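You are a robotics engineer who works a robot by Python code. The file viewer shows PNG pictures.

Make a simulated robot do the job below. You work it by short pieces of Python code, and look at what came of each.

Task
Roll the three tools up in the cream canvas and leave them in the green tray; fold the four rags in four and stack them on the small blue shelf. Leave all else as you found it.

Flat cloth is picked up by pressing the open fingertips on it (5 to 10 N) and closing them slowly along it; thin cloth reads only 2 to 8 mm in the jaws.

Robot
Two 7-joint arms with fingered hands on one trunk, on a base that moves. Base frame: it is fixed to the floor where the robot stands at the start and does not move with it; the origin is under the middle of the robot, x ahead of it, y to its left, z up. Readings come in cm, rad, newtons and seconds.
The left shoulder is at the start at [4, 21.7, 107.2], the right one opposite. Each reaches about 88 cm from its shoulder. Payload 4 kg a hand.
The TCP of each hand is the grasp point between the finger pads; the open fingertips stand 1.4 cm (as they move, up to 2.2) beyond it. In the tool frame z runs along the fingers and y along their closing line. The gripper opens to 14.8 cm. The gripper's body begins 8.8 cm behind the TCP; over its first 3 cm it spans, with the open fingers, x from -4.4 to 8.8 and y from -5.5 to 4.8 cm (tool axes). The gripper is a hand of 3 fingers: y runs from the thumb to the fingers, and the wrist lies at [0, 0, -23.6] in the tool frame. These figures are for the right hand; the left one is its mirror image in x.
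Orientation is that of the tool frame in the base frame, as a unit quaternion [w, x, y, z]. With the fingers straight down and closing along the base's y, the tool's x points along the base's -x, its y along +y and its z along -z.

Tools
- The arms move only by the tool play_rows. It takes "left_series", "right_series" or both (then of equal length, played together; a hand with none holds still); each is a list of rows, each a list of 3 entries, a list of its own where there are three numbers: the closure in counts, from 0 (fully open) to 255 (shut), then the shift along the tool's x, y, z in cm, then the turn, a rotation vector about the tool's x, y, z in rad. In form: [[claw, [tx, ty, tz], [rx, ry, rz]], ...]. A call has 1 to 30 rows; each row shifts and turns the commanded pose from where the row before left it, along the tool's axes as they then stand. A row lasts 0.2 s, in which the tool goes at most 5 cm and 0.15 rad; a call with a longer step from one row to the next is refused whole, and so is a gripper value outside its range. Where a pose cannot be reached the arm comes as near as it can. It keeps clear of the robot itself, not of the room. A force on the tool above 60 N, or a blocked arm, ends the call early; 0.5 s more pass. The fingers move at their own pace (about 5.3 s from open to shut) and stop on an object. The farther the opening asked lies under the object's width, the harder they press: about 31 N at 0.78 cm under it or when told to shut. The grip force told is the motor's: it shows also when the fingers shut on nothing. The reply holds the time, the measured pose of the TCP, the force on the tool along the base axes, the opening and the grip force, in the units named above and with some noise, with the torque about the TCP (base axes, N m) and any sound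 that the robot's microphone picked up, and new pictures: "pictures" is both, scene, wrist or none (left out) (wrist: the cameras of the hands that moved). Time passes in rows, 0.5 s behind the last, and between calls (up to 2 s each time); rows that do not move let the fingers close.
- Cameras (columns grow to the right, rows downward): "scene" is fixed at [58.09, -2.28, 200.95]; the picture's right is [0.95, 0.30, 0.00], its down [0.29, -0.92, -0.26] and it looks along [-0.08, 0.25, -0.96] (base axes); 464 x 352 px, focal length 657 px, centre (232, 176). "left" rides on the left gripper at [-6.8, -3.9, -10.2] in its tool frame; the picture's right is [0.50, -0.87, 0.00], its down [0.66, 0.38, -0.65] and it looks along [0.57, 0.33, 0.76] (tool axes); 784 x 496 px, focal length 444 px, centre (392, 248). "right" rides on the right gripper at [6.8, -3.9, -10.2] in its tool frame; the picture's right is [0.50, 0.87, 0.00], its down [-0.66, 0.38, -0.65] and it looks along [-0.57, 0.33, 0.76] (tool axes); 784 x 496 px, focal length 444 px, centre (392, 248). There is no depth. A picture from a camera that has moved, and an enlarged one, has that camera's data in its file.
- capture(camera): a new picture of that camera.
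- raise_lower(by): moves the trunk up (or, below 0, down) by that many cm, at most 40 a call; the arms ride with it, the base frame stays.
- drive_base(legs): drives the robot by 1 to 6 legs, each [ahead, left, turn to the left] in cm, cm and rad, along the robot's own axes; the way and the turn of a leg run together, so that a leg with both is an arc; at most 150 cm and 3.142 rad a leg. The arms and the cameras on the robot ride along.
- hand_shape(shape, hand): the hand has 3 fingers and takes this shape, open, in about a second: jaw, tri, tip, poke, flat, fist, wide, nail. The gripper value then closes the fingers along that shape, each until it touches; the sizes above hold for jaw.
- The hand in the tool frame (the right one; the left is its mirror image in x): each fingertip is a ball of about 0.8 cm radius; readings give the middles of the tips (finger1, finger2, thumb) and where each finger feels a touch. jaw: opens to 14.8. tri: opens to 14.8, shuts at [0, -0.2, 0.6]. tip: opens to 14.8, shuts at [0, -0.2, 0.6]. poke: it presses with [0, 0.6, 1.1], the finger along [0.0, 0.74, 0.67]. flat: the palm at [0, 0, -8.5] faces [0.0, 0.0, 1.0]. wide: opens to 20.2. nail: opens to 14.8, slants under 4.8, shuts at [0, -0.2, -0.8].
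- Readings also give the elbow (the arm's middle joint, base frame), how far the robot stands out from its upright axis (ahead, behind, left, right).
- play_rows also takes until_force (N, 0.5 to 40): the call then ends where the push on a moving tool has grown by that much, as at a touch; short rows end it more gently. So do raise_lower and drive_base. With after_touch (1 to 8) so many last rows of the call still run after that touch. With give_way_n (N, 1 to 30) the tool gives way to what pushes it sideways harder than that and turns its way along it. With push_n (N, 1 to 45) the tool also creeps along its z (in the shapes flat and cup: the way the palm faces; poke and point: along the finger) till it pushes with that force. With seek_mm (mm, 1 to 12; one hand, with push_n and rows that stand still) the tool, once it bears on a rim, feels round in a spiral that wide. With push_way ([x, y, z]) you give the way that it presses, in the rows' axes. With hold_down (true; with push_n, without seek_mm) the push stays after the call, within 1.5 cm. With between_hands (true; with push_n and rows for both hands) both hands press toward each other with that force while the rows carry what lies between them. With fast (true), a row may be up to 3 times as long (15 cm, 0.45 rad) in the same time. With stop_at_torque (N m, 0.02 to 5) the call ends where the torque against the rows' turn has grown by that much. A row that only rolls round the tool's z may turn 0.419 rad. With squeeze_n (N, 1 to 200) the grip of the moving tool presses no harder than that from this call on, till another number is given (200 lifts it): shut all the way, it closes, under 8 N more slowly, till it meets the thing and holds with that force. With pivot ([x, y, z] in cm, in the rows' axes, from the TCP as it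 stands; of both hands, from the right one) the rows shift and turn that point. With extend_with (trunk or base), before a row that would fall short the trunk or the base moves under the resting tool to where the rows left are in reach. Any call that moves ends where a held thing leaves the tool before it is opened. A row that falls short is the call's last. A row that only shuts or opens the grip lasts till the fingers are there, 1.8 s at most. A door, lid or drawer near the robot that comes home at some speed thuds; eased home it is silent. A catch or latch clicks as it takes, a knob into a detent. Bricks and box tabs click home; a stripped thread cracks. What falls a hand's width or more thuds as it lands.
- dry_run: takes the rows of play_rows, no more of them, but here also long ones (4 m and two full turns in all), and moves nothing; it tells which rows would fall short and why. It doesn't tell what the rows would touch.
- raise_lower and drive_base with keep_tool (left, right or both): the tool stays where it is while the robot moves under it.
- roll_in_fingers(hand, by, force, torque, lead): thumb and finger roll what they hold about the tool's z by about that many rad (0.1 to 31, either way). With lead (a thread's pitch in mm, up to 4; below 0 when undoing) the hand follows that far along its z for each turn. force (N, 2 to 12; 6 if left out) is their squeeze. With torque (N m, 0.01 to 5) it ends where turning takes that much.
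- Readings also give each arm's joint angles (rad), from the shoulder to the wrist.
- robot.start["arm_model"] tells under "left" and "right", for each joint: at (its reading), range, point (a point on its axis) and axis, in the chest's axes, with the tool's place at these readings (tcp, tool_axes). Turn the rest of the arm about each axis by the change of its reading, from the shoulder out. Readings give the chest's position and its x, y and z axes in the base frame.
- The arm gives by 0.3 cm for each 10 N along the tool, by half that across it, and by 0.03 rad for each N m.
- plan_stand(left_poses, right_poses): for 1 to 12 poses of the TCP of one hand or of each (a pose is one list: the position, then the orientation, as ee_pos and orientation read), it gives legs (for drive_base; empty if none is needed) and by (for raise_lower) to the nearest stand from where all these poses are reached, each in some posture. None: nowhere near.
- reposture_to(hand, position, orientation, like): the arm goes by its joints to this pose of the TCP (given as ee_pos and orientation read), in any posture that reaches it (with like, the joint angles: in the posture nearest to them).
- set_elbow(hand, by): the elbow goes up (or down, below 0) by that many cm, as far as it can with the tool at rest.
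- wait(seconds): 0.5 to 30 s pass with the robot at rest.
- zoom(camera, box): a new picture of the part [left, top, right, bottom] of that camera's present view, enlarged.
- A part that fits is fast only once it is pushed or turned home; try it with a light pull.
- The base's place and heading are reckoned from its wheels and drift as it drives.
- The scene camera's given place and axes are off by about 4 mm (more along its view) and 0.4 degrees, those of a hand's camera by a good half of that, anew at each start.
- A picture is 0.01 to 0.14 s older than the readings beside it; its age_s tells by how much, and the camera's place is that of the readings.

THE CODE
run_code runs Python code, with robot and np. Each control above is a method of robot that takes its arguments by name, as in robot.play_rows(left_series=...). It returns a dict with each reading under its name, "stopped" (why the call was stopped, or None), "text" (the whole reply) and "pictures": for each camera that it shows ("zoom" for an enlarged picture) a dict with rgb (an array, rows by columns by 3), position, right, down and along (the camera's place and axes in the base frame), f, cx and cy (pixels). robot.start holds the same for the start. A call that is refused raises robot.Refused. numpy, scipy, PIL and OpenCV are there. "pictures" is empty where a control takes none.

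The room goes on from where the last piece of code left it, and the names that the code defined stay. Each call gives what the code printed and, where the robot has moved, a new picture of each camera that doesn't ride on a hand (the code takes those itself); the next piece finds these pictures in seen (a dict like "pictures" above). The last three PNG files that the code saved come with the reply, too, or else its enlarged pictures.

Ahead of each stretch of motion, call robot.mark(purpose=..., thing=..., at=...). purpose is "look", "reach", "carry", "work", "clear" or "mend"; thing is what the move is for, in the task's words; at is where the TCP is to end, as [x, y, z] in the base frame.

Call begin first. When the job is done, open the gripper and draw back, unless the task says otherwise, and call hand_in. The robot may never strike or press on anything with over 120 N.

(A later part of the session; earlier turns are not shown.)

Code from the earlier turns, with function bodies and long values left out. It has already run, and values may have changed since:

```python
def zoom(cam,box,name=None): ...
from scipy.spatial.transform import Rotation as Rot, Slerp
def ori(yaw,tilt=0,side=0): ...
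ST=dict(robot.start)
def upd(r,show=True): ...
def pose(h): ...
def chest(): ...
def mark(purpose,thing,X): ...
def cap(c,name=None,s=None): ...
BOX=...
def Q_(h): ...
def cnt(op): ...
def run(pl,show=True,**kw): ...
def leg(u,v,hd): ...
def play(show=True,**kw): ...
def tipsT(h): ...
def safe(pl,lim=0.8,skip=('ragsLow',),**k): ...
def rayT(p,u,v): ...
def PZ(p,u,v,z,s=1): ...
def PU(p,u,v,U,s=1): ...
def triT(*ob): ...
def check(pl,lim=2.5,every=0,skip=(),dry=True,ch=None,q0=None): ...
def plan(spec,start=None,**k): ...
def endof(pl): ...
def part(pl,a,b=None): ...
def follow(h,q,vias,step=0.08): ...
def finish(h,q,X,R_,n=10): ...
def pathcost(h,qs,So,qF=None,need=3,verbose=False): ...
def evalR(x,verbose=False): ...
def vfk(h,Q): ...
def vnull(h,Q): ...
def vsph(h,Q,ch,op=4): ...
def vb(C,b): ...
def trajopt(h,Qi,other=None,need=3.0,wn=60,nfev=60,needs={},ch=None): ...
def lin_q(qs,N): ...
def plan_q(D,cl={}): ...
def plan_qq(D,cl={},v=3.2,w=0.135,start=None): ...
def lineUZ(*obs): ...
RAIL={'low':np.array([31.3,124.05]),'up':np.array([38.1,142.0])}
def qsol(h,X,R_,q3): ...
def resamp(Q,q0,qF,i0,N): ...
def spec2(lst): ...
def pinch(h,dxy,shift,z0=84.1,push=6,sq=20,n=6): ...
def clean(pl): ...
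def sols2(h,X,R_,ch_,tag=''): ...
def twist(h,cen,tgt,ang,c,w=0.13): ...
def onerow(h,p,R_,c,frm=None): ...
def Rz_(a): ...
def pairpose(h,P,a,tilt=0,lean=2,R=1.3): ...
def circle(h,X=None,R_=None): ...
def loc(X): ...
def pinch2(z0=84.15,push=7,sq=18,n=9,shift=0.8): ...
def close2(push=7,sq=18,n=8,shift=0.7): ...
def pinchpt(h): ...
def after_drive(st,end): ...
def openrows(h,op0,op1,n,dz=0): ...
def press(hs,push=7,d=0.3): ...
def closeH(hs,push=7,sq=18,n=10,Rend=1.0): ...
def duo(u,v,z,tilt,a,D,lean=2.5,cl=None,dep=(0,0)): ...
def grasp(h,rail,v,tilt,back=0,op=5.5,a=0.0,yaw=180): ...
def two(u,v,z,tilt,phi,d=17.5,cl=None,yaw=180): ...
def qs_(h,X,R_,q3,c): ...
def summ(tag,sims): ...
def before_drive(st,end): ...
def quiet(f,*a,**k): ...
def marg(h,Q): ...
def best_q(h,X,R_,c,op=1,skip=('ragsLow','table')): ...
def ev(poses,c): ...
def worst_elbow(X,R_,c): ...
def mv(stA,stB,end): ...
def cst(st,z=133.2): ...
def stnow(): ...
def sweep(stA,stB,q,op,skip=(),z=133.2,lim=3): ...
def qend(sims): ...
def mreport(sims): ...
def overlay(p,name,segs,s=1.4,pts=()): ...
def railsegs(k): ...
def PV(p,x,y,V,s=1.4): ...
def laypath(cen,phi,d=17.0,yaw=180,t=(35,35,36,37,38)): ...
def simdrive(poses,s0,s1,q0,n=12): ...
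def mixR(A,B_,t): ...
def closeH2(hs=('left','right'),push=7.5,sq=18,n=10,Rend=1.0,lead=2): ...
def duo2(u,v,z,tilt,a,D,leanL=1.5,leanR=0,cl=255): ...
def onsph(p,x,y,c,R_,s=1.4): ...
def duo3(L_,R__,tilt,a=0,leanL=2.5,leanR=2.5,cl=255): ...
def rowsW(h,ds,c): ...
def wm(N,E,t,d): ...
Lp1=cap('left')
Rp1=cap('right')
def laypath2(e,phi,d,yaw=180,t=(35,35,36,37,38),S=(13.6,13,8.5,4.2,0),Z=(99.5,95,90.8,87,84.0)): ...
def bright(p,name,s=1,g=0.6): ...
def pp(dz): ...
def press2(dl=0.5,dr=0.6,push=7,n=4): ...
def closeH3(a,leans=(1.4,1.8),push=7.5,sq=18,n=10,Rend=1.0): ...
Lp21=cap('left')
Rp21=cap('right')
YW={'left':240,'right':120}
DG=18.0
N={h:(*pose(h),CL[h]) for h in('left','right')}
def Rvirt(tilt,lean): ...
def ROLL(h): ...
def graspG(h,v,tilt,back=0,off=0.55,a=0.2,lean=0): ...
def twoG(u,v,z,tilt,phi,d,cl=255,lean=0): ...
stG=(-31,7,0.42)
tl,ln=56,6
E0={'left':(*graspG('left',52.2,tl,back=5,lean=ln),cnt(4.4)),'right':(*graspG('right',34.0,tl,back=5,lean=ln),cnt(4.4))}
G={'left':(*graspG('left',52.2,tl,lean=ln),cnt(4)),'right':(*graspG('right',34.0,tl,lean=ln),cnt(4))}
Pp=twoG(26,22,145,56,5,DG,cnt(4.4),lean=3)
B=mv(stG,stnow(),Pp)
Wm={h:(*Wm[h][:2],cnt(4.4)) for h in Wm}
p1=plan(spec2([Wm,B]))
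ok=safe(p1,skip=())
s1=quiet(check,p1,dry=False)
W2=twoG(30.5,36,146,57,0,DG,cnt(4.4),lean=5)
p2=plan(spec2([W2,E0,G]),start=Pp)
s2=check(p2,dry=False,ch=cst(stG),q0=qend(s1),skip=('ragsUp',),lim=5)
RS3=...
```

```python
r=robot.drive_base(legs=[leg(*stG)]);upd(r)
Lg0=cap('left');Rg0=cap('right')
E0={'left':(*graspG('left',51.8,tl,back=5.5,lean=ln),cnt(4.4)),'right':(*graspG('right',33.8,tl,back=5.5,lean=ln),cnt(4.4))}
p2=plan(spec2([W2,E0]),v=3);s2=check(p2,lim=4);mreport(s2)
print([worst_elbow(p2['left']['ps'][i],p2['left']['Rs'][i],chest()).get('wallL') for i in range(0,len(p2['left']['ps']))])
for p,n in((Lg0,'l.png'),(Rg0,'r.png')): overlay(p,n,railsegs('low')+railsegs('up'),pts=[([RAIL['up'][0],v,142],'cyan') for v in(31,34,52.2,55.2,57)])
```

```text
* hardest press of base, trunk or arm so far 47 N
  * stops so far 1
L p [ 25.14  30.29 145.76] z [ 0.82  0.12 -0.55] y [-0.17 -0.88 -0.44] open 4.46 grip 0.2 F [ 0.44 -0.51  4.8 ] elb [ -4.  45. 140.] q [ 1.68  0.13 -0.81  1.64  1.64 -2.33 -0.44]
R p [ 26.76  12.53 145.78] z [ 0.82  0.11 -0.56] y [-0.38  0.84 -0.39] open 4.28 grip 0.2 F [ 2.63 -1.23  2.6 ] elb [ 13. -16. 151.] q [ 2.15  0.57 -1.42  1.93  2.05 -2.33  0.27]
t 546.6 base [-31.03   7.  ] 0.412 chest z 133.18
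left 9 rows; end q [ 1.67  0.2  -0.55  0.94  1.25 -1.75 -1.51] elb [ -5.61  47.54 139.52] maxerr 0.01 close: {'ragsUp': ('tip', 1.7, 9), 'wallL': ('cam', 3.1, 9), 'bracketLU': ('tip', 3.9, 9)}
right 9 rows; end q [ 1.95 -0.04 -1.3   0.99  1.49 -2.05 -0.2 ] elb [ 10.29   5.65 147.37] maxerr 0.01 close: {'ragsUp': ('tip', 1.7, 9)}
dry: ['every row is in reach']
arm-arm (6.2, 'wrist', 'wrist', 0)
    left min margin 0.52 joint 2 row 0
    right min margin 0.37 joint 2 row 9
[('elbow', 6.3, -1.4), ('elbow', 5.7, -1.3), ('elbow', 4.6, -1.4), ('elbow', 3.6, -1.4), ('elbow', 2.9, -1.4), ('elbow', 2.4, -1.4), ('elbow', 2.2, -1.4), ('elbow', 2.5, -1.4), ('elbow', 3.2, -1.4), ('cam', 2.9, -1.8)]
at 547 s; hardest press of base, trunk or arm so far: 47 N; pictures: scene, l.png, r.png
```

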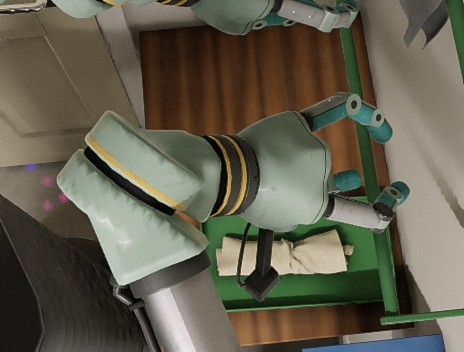

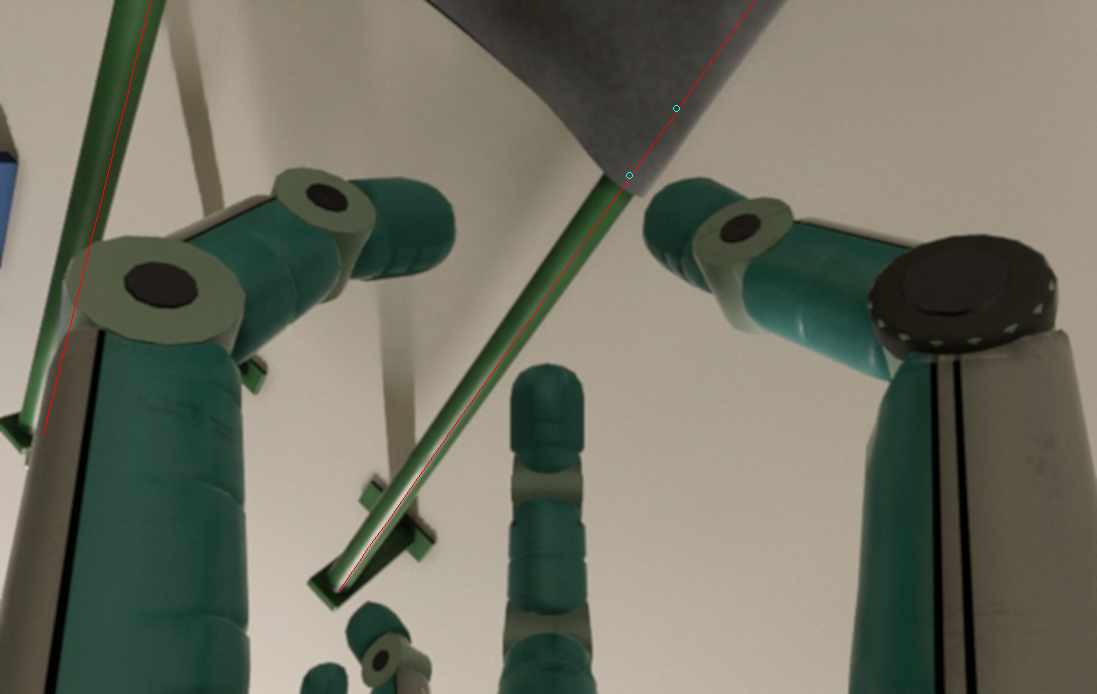

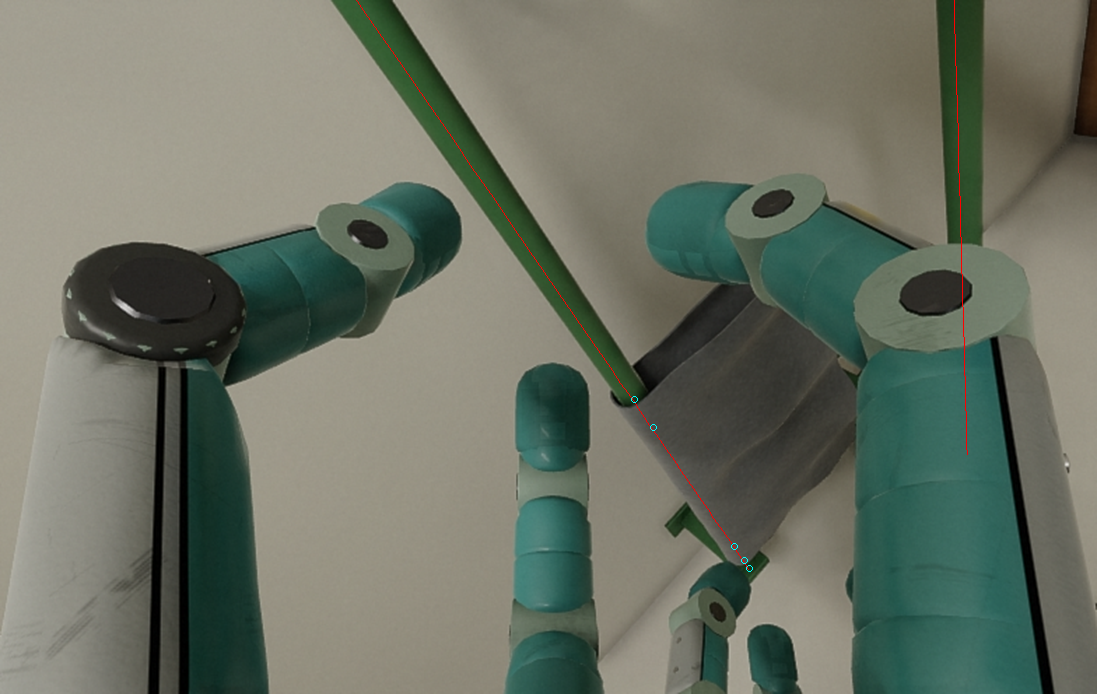

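```python
r=run(p2,pictures='none')
Lg1=cap('left');Rg1=cap('right')
for p,n in((Lg1,'l.png'),(Rg1,'r.png')): overlay(p,n,railsegs('low')+railsegs('up'),pts=[([RAIL['up'][0],v,142],'cyan') for v in(31,34,52.2,55.2,57)])
```

```text
* hardest press of base, trunk or arm so far 47 N
  * stops so far 1
L p [ 33.68  51.33 145.98] z [ 0.83  0.1  -0.55] y [-0.21 -0.86 -0.46] open 4.46 grip 0.0 F [0.39 0.16 5.1 ] elb [ -6.  48. 140.] q [ 1.67  0.21 -0.58  0.98  1.28 -1.76 -1.47]
R p [ 33.63  33.37 145.99] z [ 0.83  0.1  -0.55] y [-0.35  0.86 -0.37] open 4.28 grip 0.1 F [ 2.29 -0.75  1.9 ] elb [ 10.   5. 148.] q [ 1.96 -0.02 -1.31  1.04  1.52 -2.08 -0.16]
t 549.9 base [-31.03   7.  ] 0.412 chest z 133.22
at 550 s; hardest press of base, trunk or arm so far: 47 N; pictures: scene, l.png, r.png
```

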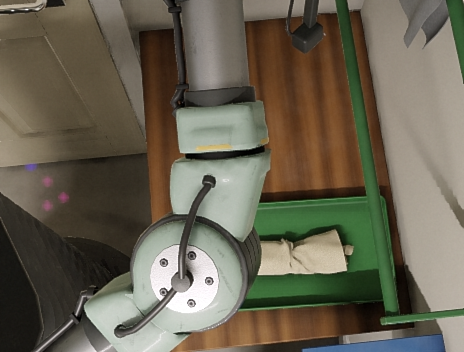

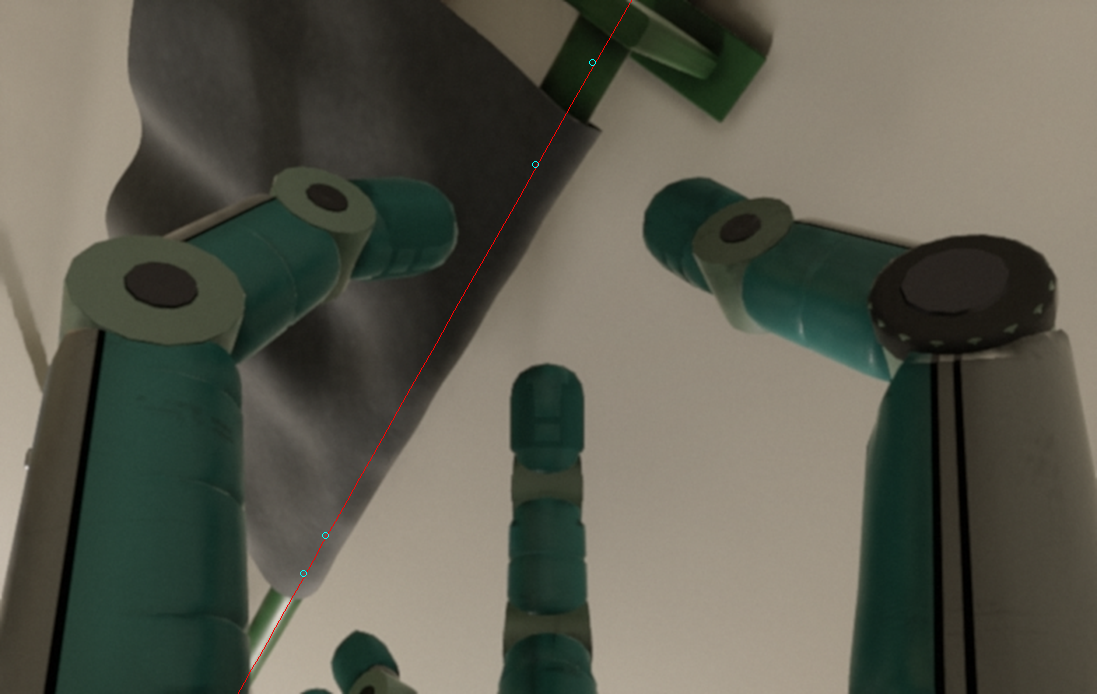

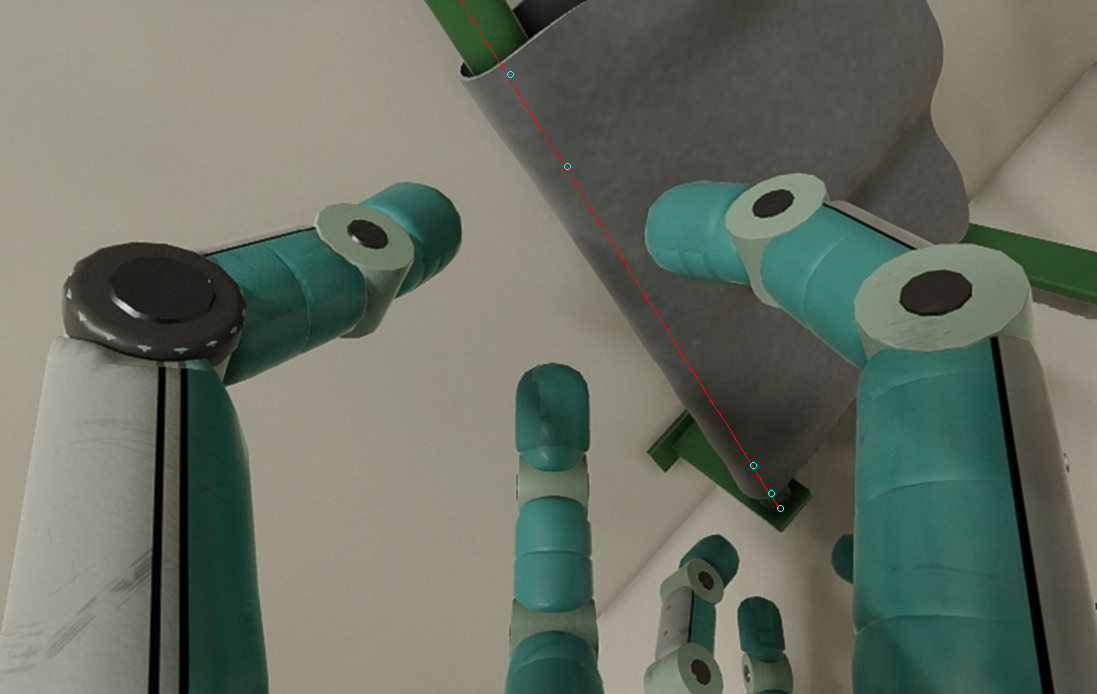

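```python
print('rail',lineUZ((Lg1,585,70,1.4),(Rg1,465,10,1.4),(Lg1,272,620,1.4),(Lg0,607,200,1.4),(Lg0,428,450,1.4),(Rg0,377,20,1.4),(Rg0,596,340,1.4)))
print('left only',lineUZ((Lg1,585,70,1.4),(Lg0,607,200,1.4)),'right only',lineUZ((Rg1,465,10,1.4),(Rg0,596,340,1.4)))
print('left end top',triT((Lg1,601,130,1.4),(Rg1,752,497,1.4)),'right end top',triT((Rg1,461,72,1.4),(Lg1,308,598,1.4),(Lg0,641,196,1.4),(Rg0,613,400,1.4)))
print('bracket front',triT((Lg1,632,50,1.4),(Rg1,781,528,1.4)))
print('front edge L',[PU(Lg1,x,y,37.4,1.4).round(1) for x,y in((545,90),(443,0))],'front edge R',[PU(Rg1,x,y,37.4,1.4).round(1) for x,y in((525,42),(585,0))])
```

```text
rail (array([ 39.21, 141.64]), array([ 0.01,  0.19, -0.17,  0.02, -0.17,  0.08,  0.04]))
left only (array([ 39.16, 141.67]), array([0., 0.])) right only (array([ 40.81, 141.22]), array([0., 0.]))
left end top (array([ 38.57,  54.  , 143.03]), [0.09, 0.09]) right end top (array([ 38.72,  30.26, 142.87]), [0.11, 0.33, 0.35, 0.22])
bracket front (array([ 37.47,  56.06, 143.05]), [0.09, 0.09])
front edge L [array([ 37.4,  54.2, 141.7]), array([ 37.4,  54.4, 138.1])] front edge R [array([ 37.4,  30.3, 141.7]), array([ 37.4,  30.5, 139.9])]
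at 550 s; hardest press of base, trunk or arm so far: 47 N; pictures: none, as the robot has not moved
```

```python
def railfit(p,ys,x0,x1,r=0.8,s=1.4):
    img=p['rgb'].astype(float);out=[]
    for y in ys:
        yy=int(round(y/s));row=img[yy-1:yy+2].mean(0)[int(x0/s):int(x1/s)];g=(row[:,1]-(row[:,0]+row[:,2])/2)/(row.sum(1)+20)
        L_=row.sum(1);m=g>0.5*np.percentile(g,85);idx=np.where(m)[0]
        if len(idx)<5: continue
        a,b=idx[0],idx[-1];d=np.abs(np.diff(L_));ed=[]
        for k in(a,b):
            lo,hi=max(0,k-4),min(len(d),k+4);w=d[lo:hi]**2;ed.append(((np.arange(lo,hi)+0.5)*w).sum()/w.sum()+int(x0/s)+0.5)
        an=[]
        for x in ed:
            o,dd=rayT(p,x,yy+0.5);an.append(np.arctan2(dd[2],dd[0]))
        al=abs(an[0]-an[1])/2;D=r/np.sin(al);mid=np.mean(an);out.append([o[0]+D*np.cos(mid),o[2]+D*np.sin(mid),D])
    return np.array(out).round(2)
print('Lp1',railfit(Lp1,[8,20,35],425,560));print('Rp1',railfit(Rp1,[10,25,38],545,675))
print('Lg1',railfit(Lg1,[66,74,82],535,628));print('Rg1',railfit(Rg1,[3,5],410,505))
print('Lg0',railfit(Lg0,[230,270,310],480,625));print('Rg0',railfit(Rg0,[20,80,130],330,490))
```

```text
Lp1 [[ 39.28 141.34  16.6 ]
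 [ 39.24 141.38  16.54]
 [ 39.24 141.39  16.54]]
Rp1 [[ 38.83 141.83  15.99]
 [ 38.83 141.82  15.99]
 [ 38.84 141.81  16.01]]
Lg1 [[ 39.33 141.57  18.27]
 [ 39.23 141.61  18.16]
 [ 39.28 141.59  18.22]]
Rg1 [[ 40.68 141.2   18.37]
 [ 40.92 141.12  18.63]]
Lg0 [[ 39.74 141.55  26.89]
 [ 39.71 141.55  26.86]
 [ 39.77 141.52  26.92]]
Rg0 [[ 39.06 141.79  22.94]
 [ 39.11 141.78  23.  ]
 [ 39.29 141.72  23.19]]
at 550 s; hardest press of base, trunk or arm so far: 47 N; pictures: none, as the robot has not moved
```

```python
RAIL['up']=np.array([38.45,142.05]);BOX['bracketLU']=([36.8,56.0,140.5],[45,57.6,143.4])
tl=55
G={'left':(*graspG('left',51.3,tl,lean=5),cnt(4)),'right':(*graspG('right',33.15,tl,lean=5),cnt(4))}
p2=plan({h:[G[h]] for h in G},v=1.6);s2=check(p2,skip=('ragsUp',),lim=3)
mark('reach','grey rag',G['left'][0])
r=run(p2,until_force=10,pictures='none')
if not r['stopped']:
    z=[[255,[0,0,0],[0,0,0]]]*2
    r=play(left_series=z,right_series=z,squeeze_n=8,pictures='none')
    print([ST[h+'_fingertips'] for h in('left','right')]);print(tipsT('left'),tipsT('right'))
Lg2=cap('left');Rg2=cap('right');bright(Lg2,'l.png',1.4,0.75);bright(Rg2,'r.png',1.4,0.8)
```

```text
left 5 rows; end q [ 1.73  0.1  -0.6   0.62  1.18 -1.49 -1.72] elb [ -4.24  44.67 141.41] maxerr 0.02 close: {'wallL': ('cam', 2.8, 0), 'bracketLU': ('tip', 1.5, 5)}
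right 5 rows; end q [ 1.9  -0.04 -1.33  0.85  1.38 -1.88 -0.35] elb [ 10.74   6.54 145.69] maxerr 0.02 close: {}
dry: ['every row is in reach']
arm-arm (6.7, 'wrist', 'wrist', 2)
  * hardest press of base, trunk or arm so far 47 N
  * stops so far 1
L p [ 38.15  51.23 142.98] z [ 0.82  0.09 -0.57] y [-0.22 -0.86 -0.46] open 3.97 grip 0.1 F [ 0.08 -0.58  4.7 ] elb [ -5.  45. 141.] q [ 1.71  0.12 -0.6   0.69  1.19 -1.53 -1.68]
R p [ 38.13  33.01 142.96] z [ 0.82  0.09 -0.57] y [-0.35  0.86 -0.37] open 3.91 grip 0.0 F [ 2.24 -1.38  3.  ] elb [ 11.   6. 146.] q [ 1.9  -0.03 -1.32  0.9   1.4  -1.92 -0.32]
t 553.3 base [-31.03   7.  ] 0.412 chest z 133.22
  * left_mean force [-1.42, -2.39, 7.95]
  * left_touch [None, [0.43, 0.14, 1.25], [-0.3, -0.84, 1.16]]
  * right_mean force [1.05, -0.56, 6.26]
  * right_touch [None, [-0.19, 0.14, 1.13], [0.39, -1.06, 1.15]]
  * hardest press of base, trunk or arm so far 47 N
  * stops so far 1
L p [ 37.53  51.2  143.4 ] z [ 0.82  0.09 -0.57] y [-0.22 -0.86 -0.46] open 0.9 grip 4.7 F [-6.04 -2.98 10.4 ] elb [ -5.  45. 141.] q [ 1.72  0.11 -0.6   0.66  1.19 -1.52 -1.69]
R p [ 37.54  33.06 143.44] z [ 0.82  0.09 -0.57] y [-0.35  0.86 -0.37] open 1.33 grip 7.7 F [-2.49 -0.24  8.3 ] elb [ 11.   6. 146.] q [ 1.91 -0.04 -1.31  0.87  1.4  -1.91 -0.34]
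t 556.1 base [-31.04   7.  ] 0.412 chest z 133.23
[[[-1.28, 0.76, 0.48], [0.78, -0.04, 0.41], [0.01, -0.96, 0.5]], [[1.28, 0.66, 0.39], [-0.47, -0.16, 0.32], [0.01, -1.08, 0.45]]]
[[ 37.07  51.23 141.9 ]
 [ 38.29  50.88 143.72]
 [ 38.16  52.07 143.56]] [[ 37.04  33.02 142.04]
 [ 38.07  33.18 143.66]
 [ 38.28  32.16 143.57]]
at 556 s; hardest press of base, trunk or arm so far: 47 N; pictures: scene, l.png, r.png
```

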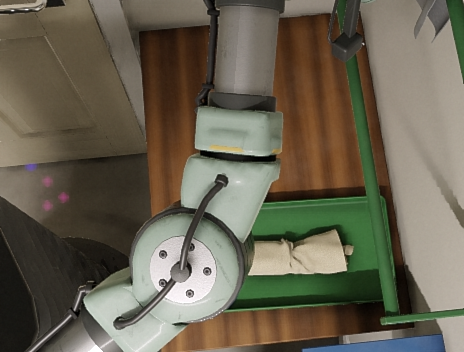

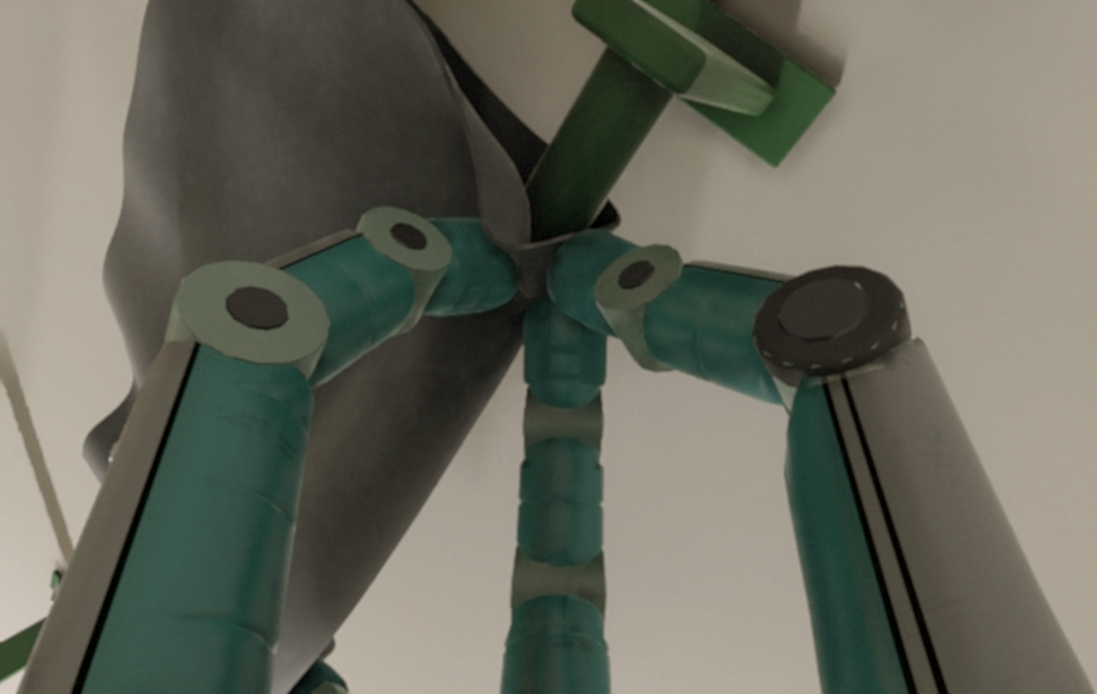

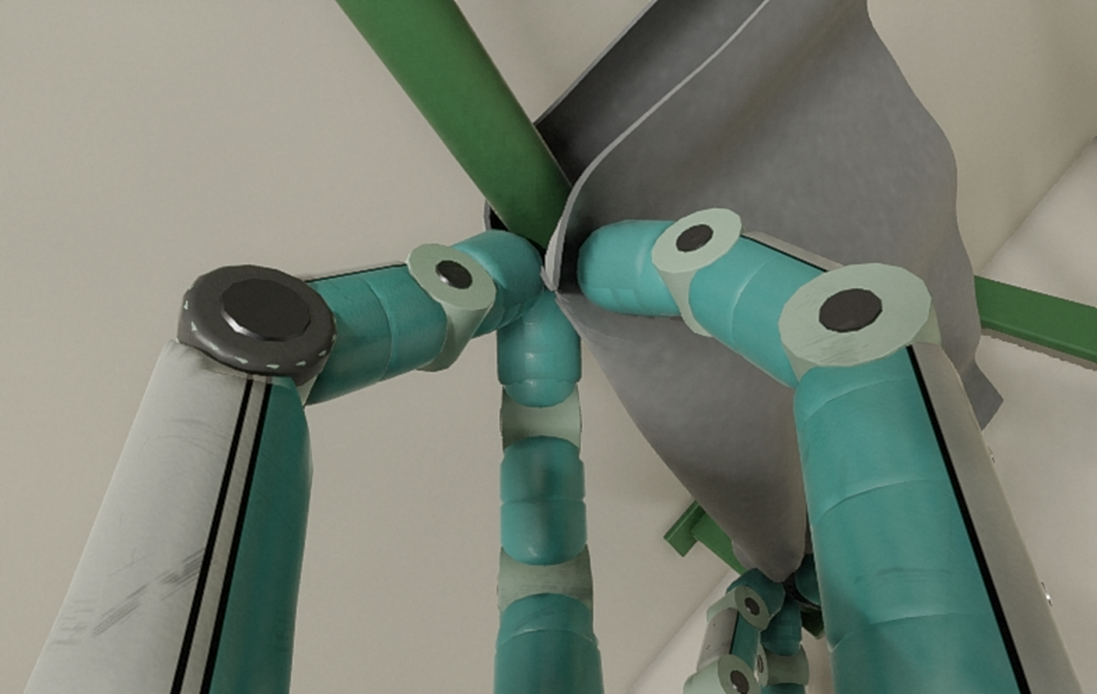

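```python
mark('carry','grey rag',pose('left')[0]-1.3*pose('left')[1][:,2])
z=[[255,[0,0,-0.1],[0,0,0]]]*5+[[255,[0,0,-0.2],[0,0,0]]]*3+[[255,[0,0,-0.3],[0,0,0]]]*3
r=play(left_series=z,right_series=z,squeeze_n=20,pictures='none')
print([ST[h+'_fingertips'] for h in('left','right')])
Lg3=cap('left');Rg3=cap('right');bright(Lg3,'l.png',1.4,0.75);bright(Rg3,'r.png',1.4,0.8)
```

```text
* hardest press of base, trunk or arm so far 47 N
  * stops so far 1
L p [ 36.41  51.06 144.06] z [ 0.81  0.09 -0.57] y [-0.23 -0.86 -0.46] open 0.71 grip 9.1 F [ 0.83 -1.11  3.9 ] elb [ -5.  46. 140.] q [ 1.7   0.15 -0.59  0.81  1.23 -1.64 -1.59]
R p [ 36.52  32.87 144.12] z [ 0.81  0.09 -0.58] y [-0.35  0.86 -0.37] open 0.9 grip 8.5 F [ 2.18 -1.25  1.7 ] elb [ 11.   6. 147.] q [ 1.92 -0.02 -1.3   0.94  1.45 -2.   -0.26]
t 559.3 base [-31.03   7.  ] 0.412 chest z 133.22
[[[-1.09, 0.61, 0.42], [0.72, -0.04, 0.48], [0.0, -0.8, 0.36]], [[0.98, 0.6, 0.54], [-0.44, -0.13, 0.39], [-0.06, -1.08, 0.52]]]
at 560 s; hardest press of base, trunk or arm so far: 47 N; pictures: scene, l.png, r.png
```

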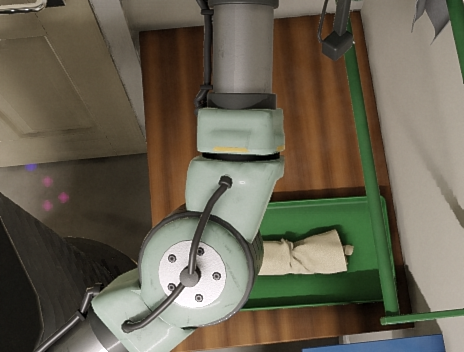

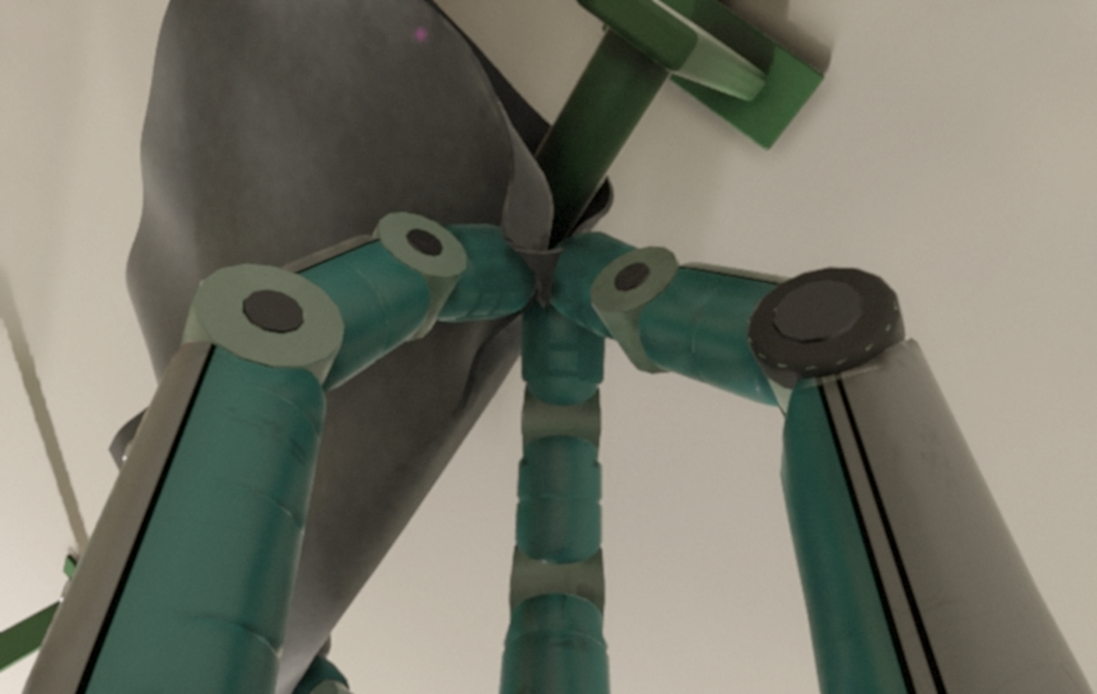

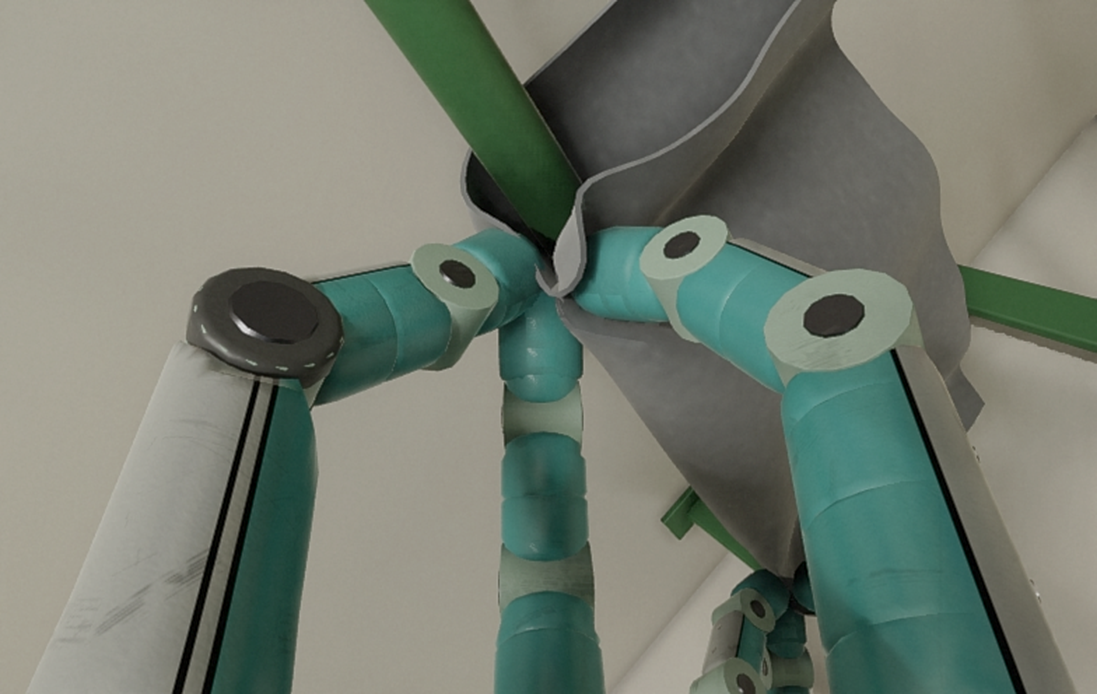

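```python
print(np.linalg.norm(pose('left')[0]-pose('right')[0]))
DG=17.9;stB=(-31.2,4.5,0.68)
W=[twoG(31,38.5,143.5,55,3,DG,lean=4),twoG(24.5,32.5,139,50,12,DG,lean=2),twoG(20,29,126,44,30,DG),twoG(16.5,28.5,108.5,36,56,DG)]
p3=plan(spec2(W),v=2.8);s3=check(p3,skip=('ragsUp',),lim=4,every=2);mreport(s3)
print([worst_elbow(p3['left']['ps'][i],p3['left']['Rs'][i],chest()).get('wallL') for i in range(0,len(p3['left']['ps']),2)])
sweep(stnow(),stB,qend(s3),1,skip=('ragsUp',),lim=5)
C=mv(stnow(),stB,endof(p3));print(C['left'][0],C['right'][0])
def laypathG(e,phi,d,t=(35,35,36,37,38),S=(13.6,13,8.5,4.2,0),Z=(99.5,95,90.8,87,84.0)):
    f=np.array([np.cos(np.radians(phi)),np.sin(np.radians(phi))])
    return [twoG(*(np.array(e)+s*f),z,tt,phi,d) for s,z,tt in zip(S,Z,t)]
BOX['tray']=([8.5,2,82],[42,24.9,84.7]);BOX['roll']=([11,9,82],[36,17.5,87.5])
p4=plan(spec2(laypathG((13.6,35.2),78,DG)),start=C,v=2.6,blend=0.3);s4=check(p4,dry=False,ch=cst(stB),q0=qend(s3),skip=('ragsUp',),lim=4);mreport(s4)
```

```text
18.190043980155746
   0 [ 1.7   0.14 -0.59  0.76  1.22 -1.61 -1.62] [ -4.73  46.04 140.56] 0.0 {'wallL': ('cam', 3.0), 'bracketLU': ('tip', 3.5)}
   2 [ 1.62  0.21 -0.58  1.09  1.29 -1.83 -1.35] [ -5.49  48.24 137.47] 0.01 {}
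   4 [ 1.55  0.25 -0.6   1.39  1.42 -2.09 -1.01] [ -6.25  49.7  135.14] 0.0 {}
   6 [ 1.53  0.29 -0.68  1.61  1.6  -2.31 -0.64] [ -6.92  50.67 134.23] 0.0 {}
   8 [ 1.54  0.35 -0.83  1.8   1.76 -2.44 -0.28] [ -8.02  52.05 134.12] 0.0 {'wallL': ('elbow', 2.7)}
   10 [ 1.56  0.39 -1.01  1.93  1.86 -2.49  0.05] [ -8.89  53.04 134.55] 0.0 {'wallL': ('elbow', 1.7)}
   12 [ 1.59  0.41 -1.19  2.04  1.92 -2.5   0.34] [ -9.18  53.31 135.09] 0.0 {'wallL': ('elbow', 1.4)}
   14 [ 1.62  0.39 -1.37  2.1   1.96 -2.49  0.62] [ -8.66  52.7  135.62] 0.0 {'wallL': ('elbow', 2.0)}
   16 [ 1.63  0.35 -1.53  2.12  1.98 -2.48  0.86] [ -7.61  51.47 135.38] 0.0 {'wallL': ('elbow', 3.2)}
   18 [ 1.6   0.3  -1.66  2.11  1.98 -2.45  1.07] [ -6.39  49.96 134.15] 0.0 {}
   20 [ 1.57  0.26 -1.74  2.09  1.98 -2.42  1.19] [ -5.57  48.78 132.61] 0.0 {}
left 20 rows; end q [ 1.57  0.26 -1.74  2.09  1.98 -2.42  1.19] elb [ -5.57  48.78 132.61] maxerr 0.01 close: {'wallL': ('elbow', 1.4, 11), 'bracketLU': ('tip', 3.5, 0)}
   0 [ 1.92 -0.04 -1.31  0.9   1.43 -1.97 -0.29] [ 10.68   6.19 146.37] 0.0 {}
   2 [ 1.92  0.06 -1.3   1.16  1.56 -2.14 -0.11] [ 12.29   3.06 146.44] 0.0 {}
   4 [ 1.93  0.17 -1.32  1.43  1.73 -2.26  0.07] [ 13.71  -0.83 146.66] 0.0 {}
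   6 [ 1.92  0.28 -1.33  1.65  1.85 -2.29  0.15] [ 14.82  -4.67 146.35] 0.0 {}
   8 [ 1.87  0.37 -1.32  1.82  1.87 -2.26  0.15] [ 16.    -7.58 144.22] 0.0 {}
   10 [ 1.75  0.44 -1.27  1.94  1.81 -2.21  0.06] [ 17.16  -9.72 140.27] 0.0 {}
   12 [ 1.62  0.49 -1.23  2.02  1.73 -2.14 -0.06] [ 17.77 -11.4  135.86] 0.0 {}
   14 [ 1.46  0.53 -1.18  2.05  1.62 -2.05 -0.25] [ 17.75 -12.71 130.92] 0.0 {'railLow': ('tip', 3.9)}
   16 [ 1.32  0.54 -1.13  2.04  1.51 -1.92 -0.5 ] [ 17.09 -13.63 126.24] 0.0 {'railLow': ('fing', 3.9)}
   18 [ 1.19  0.55 -1.1   1.98  1.43 -1.78 -0.76] [ 16.04 -14.29 122.34] 0.0 {}
   20 [ 1.11  0.54 -1.09  1.92  1.4  -1.68 -0.96] [ 15.17 -14.57 119.95] 0.0 {}
right 20 rows; end q [ 1.11  0.54 -1.09  1.92  1.4  -1.68 -0.96] elb [ 15.17 -14.57 119.95] maxerr 0.0 close: {'railLow': ('tip', 3.7, 13)}
dry: ['every row is in reach']
arm-arm (6.0, 'wrist', 'wrist', 16)
    left min margin 0.36 joint 6 row 12
    right min margin 0.37 joint 2 row 0
[('cam', 2.8, -1.7), ('elbow', 2.6, -1.4), ('elbow', 0.5, -1.4), ('elbow', -0.2, -1.4), ('elbow', -0.4, -1.4), ('elbow', -0.1, -1.3), ('elbow', 0.6, -1.5), ('elbow', 1.8, -1.5), ('elbow', 3.2, -1.6), ('elbow', 4.6, -1.6), ('elbow', 5.6, -1.6)]
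sweep {('right', 'railLow'): ('elbow', 4.1, 1.0), ('left', 'wallL'): ('elbow', 3.2, 0.96), ('right', 'bracket'): ('elbow', 4.1, 1.0)}
[  0.47  40.76 109.26] [ 17.43  35.04 109.26]
left 16 rows; end q [ 0.9   0.04 -1.67  1.43  1.15 -2.2   0.85] elb [-18.48  40.71 110.41] maxerr 0.0 close: {'wallL': ('elbow', 2.6, 2), 'table': ('fing', 3.0, 16)}
right 16 rows; end q [ 0.69  0.5  -1.04  1.38  1.04 -0.92 -1.79] elb [ 12.65  -7.42 108.62] maxerr 0.0 close: {'railLow': ('wrist', 2.4, 7), 'table': ('fing', 3.0, 16), 'tray': ('fing', 2.7, 16), 'roll': ('cam', 3.7, 16)}
arm-arm (6.5, 'wrist', 'wrist', 7)
    left min margin 0.42 joint 4 row 0
    right min margin 0.58 joint 4 row 0
at 560 s; hardest press of base, trunk or arm so far: 47 N; pictures: scene
```

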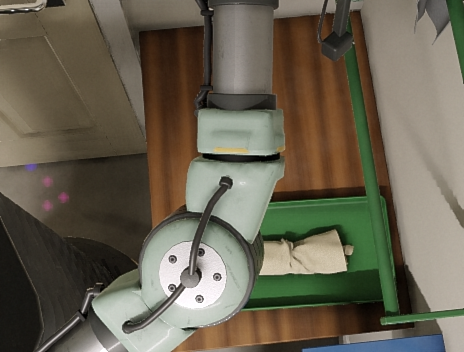

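```python
W=[twoG(31.5,37,143.5,55,4,DG,lean=4),twoG(25,29,139,50,15,DG,lean=2),twoG(20,25,126,44,34,DG),twoG(16.5,28,108.5,36,56,DG)]
p3=plan(spec2(W),v=2.8);s3=check(p3,skip=('ragsUp',),lim=4);mreport(s3)
we=[worst_elbow(p3['left']['ps'][i],p3['left']['Rs'][i],chest()).get('wallL',(0,9)) for i in range(len(p3['left']['ps']))];print([w[1] for w in we])
if min(w[1] for w in we)>1.0:
    mark('carry','grey rag',W[-1]['left'][0])
    r=run(p3,pictures='none');print([ST[h+'_fingertips'] for h in('left','right')])
    Lg4=cap('left');Rg4=cap('right');bright(Lg4,'l.png',1.4,0.8);bright(Rg4,'r.png',1.4,0.8)
```

```text
left 21 rows; end q [ 1.58  0.24 -1.76  2.08  1.98 -2.4   1.2 ] elb [ -5.24  48.29 133.08] maxerr 0.01 close: {'wallL': ('cam', 3.0, 0), 'bracketLU': ('tip', 3.5, 0)}
right 21 rows; end q [ 1.11  0.56 -1.09  1.93  1.4  -1.68 -0.96] elb [ 15.14 -15.09 120.01] maxerr 0.0 close: {'railLow': ('tip', 3.2, 14)}
dry: ['every row is in reach']
arm-arm (6.2, 'wrist', 'wrist', 18)
    left min margin 0.33 joint 6 row 10
    right min margin 0.37 joint 2 row 0
[2.8, 3.8, 3.2, 2.1, 1.6, 1.5, 1.5, 1.7, 1.8, 2.2, 2.7, 3.1, 3.7, 4.2, 4.6, 5.1, 5.4, 5.6, 5.7, 5.8, 6.0, 6.1]
  * hardest press of base, trunk or arm so far 47 N
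  * stops so far 1
L p [  9.25  32.86 109.3 ] z [ 0.33  0.49 -0.81] y [ 0.5  -0.82 -0.29] open 0.56 grip 9.0 F [0.62 0.17 1.9 ] elb [ -5.  48. 135.] q [ 1.62  0.23 -1.8   2.09  1.96 -2.33  1.19]
R p [ 24.    23.04 109.2 ] z [ 0.33  0.49 -0.81] y [-0.94  0.15 -0.29] open 0.71 grip 8.4 F [ 1.63 -1.02  2.7 ] elb [ 15. -16. 121.] q [ 1.15  0.57 -1.14  1.95  1.4  -1.64 -0.93]
t 566.2 base [-31.03   7.  ] 0.412 chest z 133.25
[[[-0.9, 0.53, 0.57], [0.71, 0.15, 0.49], [0.05, -0.76, 0.5]], [[0.97, 0.69, 0.51], [-0.33, -0.11, 0.35], [-0.06, -1.08, 0.52]]]
at 566 s; hardest press of base, trunk or arm so far: 47 N; pictures: scene, l.png, r.png
```

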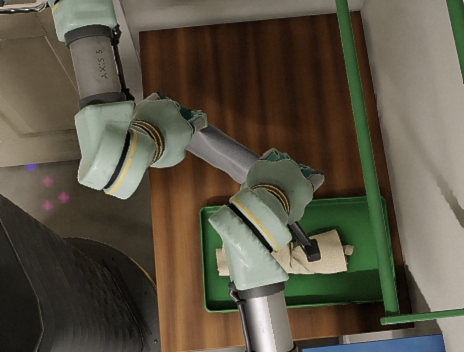

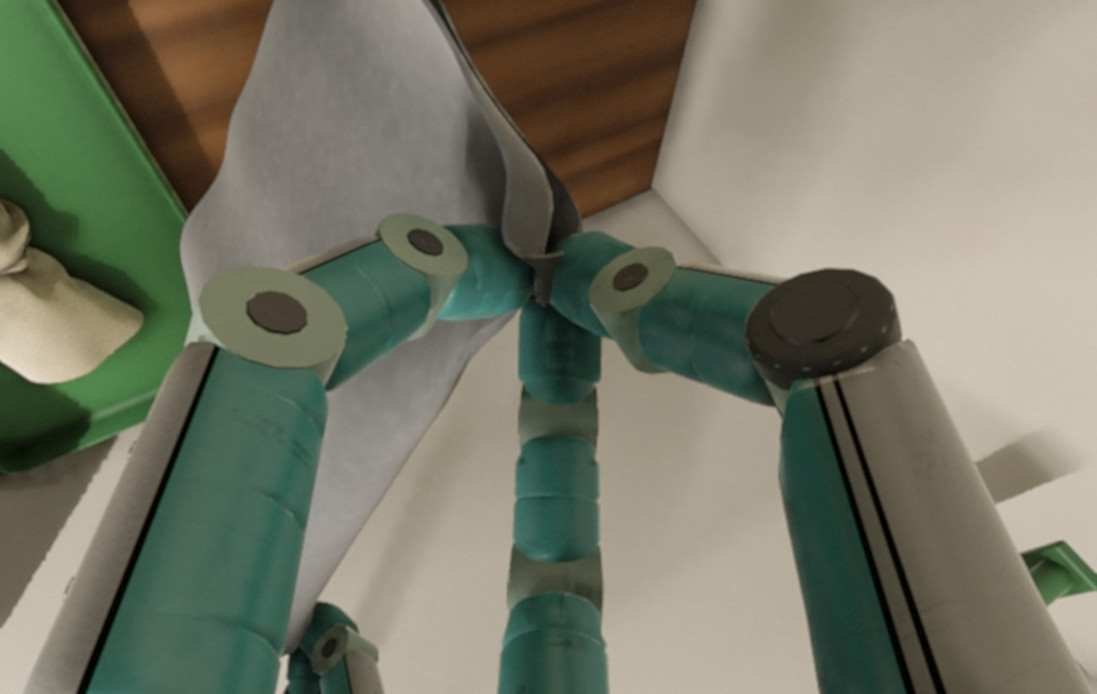

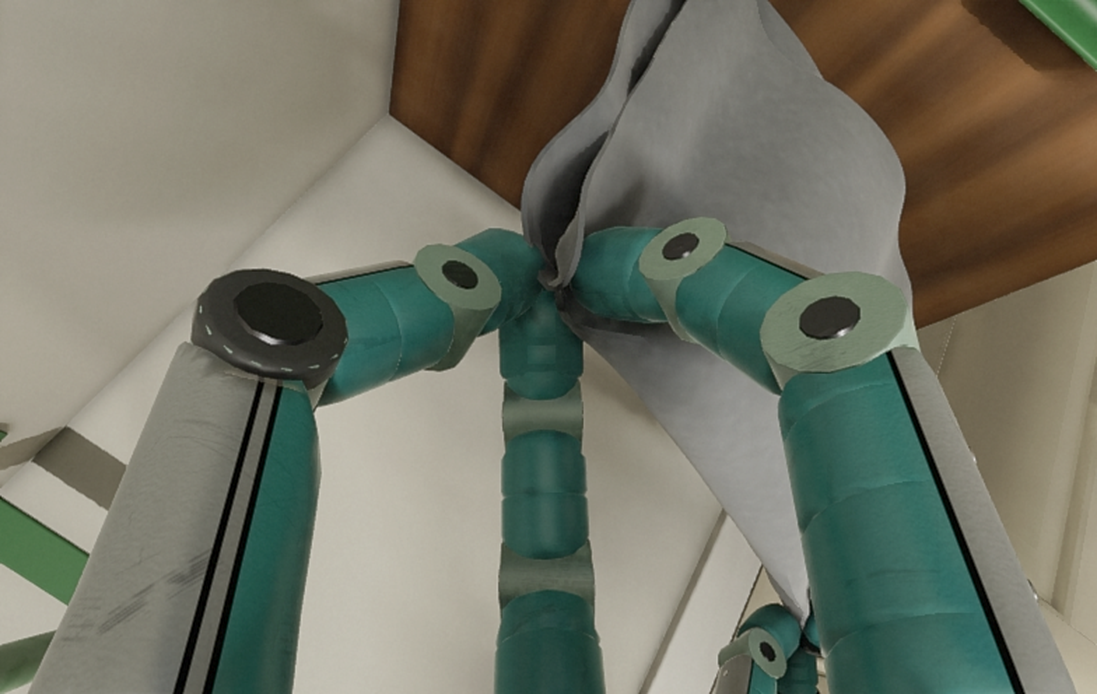

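```python
BOX.pop('ragsUp',None);BOX['railUp']=([37.5,0,141],[39.4,57,143])
sweep(stnow(),stB,{h:Q_(h) for h in('left','right')},1,lim=4)
C=mv(stnow(),stB,{h:(*pose(h),255) for h in('left','right')});mark('carry','grey rag',C['left'][0])
r=robot.drive_base(legs=[leg(*stB)]);upd(r)
Wl=laypathG((13.7,34.7),78,DG,S=(14.6,14,9.3,4.6,0),Z=(100.5,96,91.3,87.2,84.0))
p4=plan(spec2(Wl),v=2.6,blend=0.3);ok=safe(p4,skip=('table',),lim=1.5)
we=[worst_elbow(p4['left']['ps'][i],p4['left']['Rs'][i],chest()) for i in range(len(p4['left']['ps']))];mn=min([v[1] for w in we for v in w.values()]+[9]);print(mn)
if ok and mn>1:
    mark('work','grey rag',Wl[-1]['left'][0]);r=run(p4,pictures='none')
Lg6=cap('left');Rg6=cap('right');bright(Lg6,'l.png',1.4,0.8);bright(Rg6,'r.png',1.4,0.8);Sg6=zoom('scene',[130,45,290,205]);bright(Sg6,'s.png',2,0.8)
```

```text
sweep {('left', 'wallL'): ('elbow', 3.9, 1.0), ('right', 'bracket'): ('elbow', 3.6, 1.0), ('right', 'railLow'): ('elbow', 3.8, 1.0)}
  * hardest press of base, trunk or arm so far 47 N
  * stops so far 1
L p [  0.74  40.18 109.25] z [ 0.19  0.56 -0.81] y [ 0.69 -0.66 -0.29] open 0.56 grip 8.9 F [0.84 0.95 1.6 ] elb [-17.  51. 135.] q [ 1.62  0.23 -1.8   2.09  1.96 -2.33  1.19]
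R p [ 17.62  34.65 109.19] z [ 0.19  0.56 -0.81] y [-0.95 -0.1  -0.29] open 0.71 grip 9.0 F [ 1.68 -0.39  3.  ] elb [ 19.  -5. 121.] q [ 1.15  0.57 -1.14  1.95  1.4  -1.64 -0.93]
t 567.8 base [-31.27   4.44] 0.675 chest z 133.25
left 17 rows; end q [ 0.96  0.02 -1.76  1.42  1.2  -2.15  0.89] elb [-17.35  40.68 111.94] maxerr 0.02 close: {}
right 17 rows; end q [ 0.72  0.52 -1.09  1.38  1.05 -0.89 -1.78] elb [ 13.08  -7.85 109.32] maxerr 0.01 close: {'railLow': ('wrist', 2.1, 7), 'tray': ('fing', 2.2, 17)}
dry: ['every row is in reach']
arm-arm (6.3, 'wrist', 'wrist', 0)
SAFE
2.8
  * hardest press of base, trunk or arm so far 47 N
  * stops so far 1
L p [ 4.9  36.6  84.76] z [ 0.13  0.6  -0.79] y [ 0.76 -0.57 -0.31] open 0.56 grip 9.3 F [1.83 2.26 2.8 ] elb [-17.  41. 112.] q [ 0.97  0.02 -1.77  1.44  1.22 -2.16  0.92]
R p [22.46 32.83 84.8 ] z [ 0.13  0.6  -0.79] y [-0.93 -0.2  -0.31] open 0.65 grip 9.7 F [ 1.39 -0.05  2.4 ] elb [ 13.  -8. 110.] q [ 0.72  0.53 -1.1   1.41  1.04 -0.89 -1.75]
t 572.1 base [-31.28   4.43] 0.675 chest z 133.25
at 572 s; hardest press of base, trunk or arm so far: 47 N; pictures: scene, l.png, r.png, s.png
```

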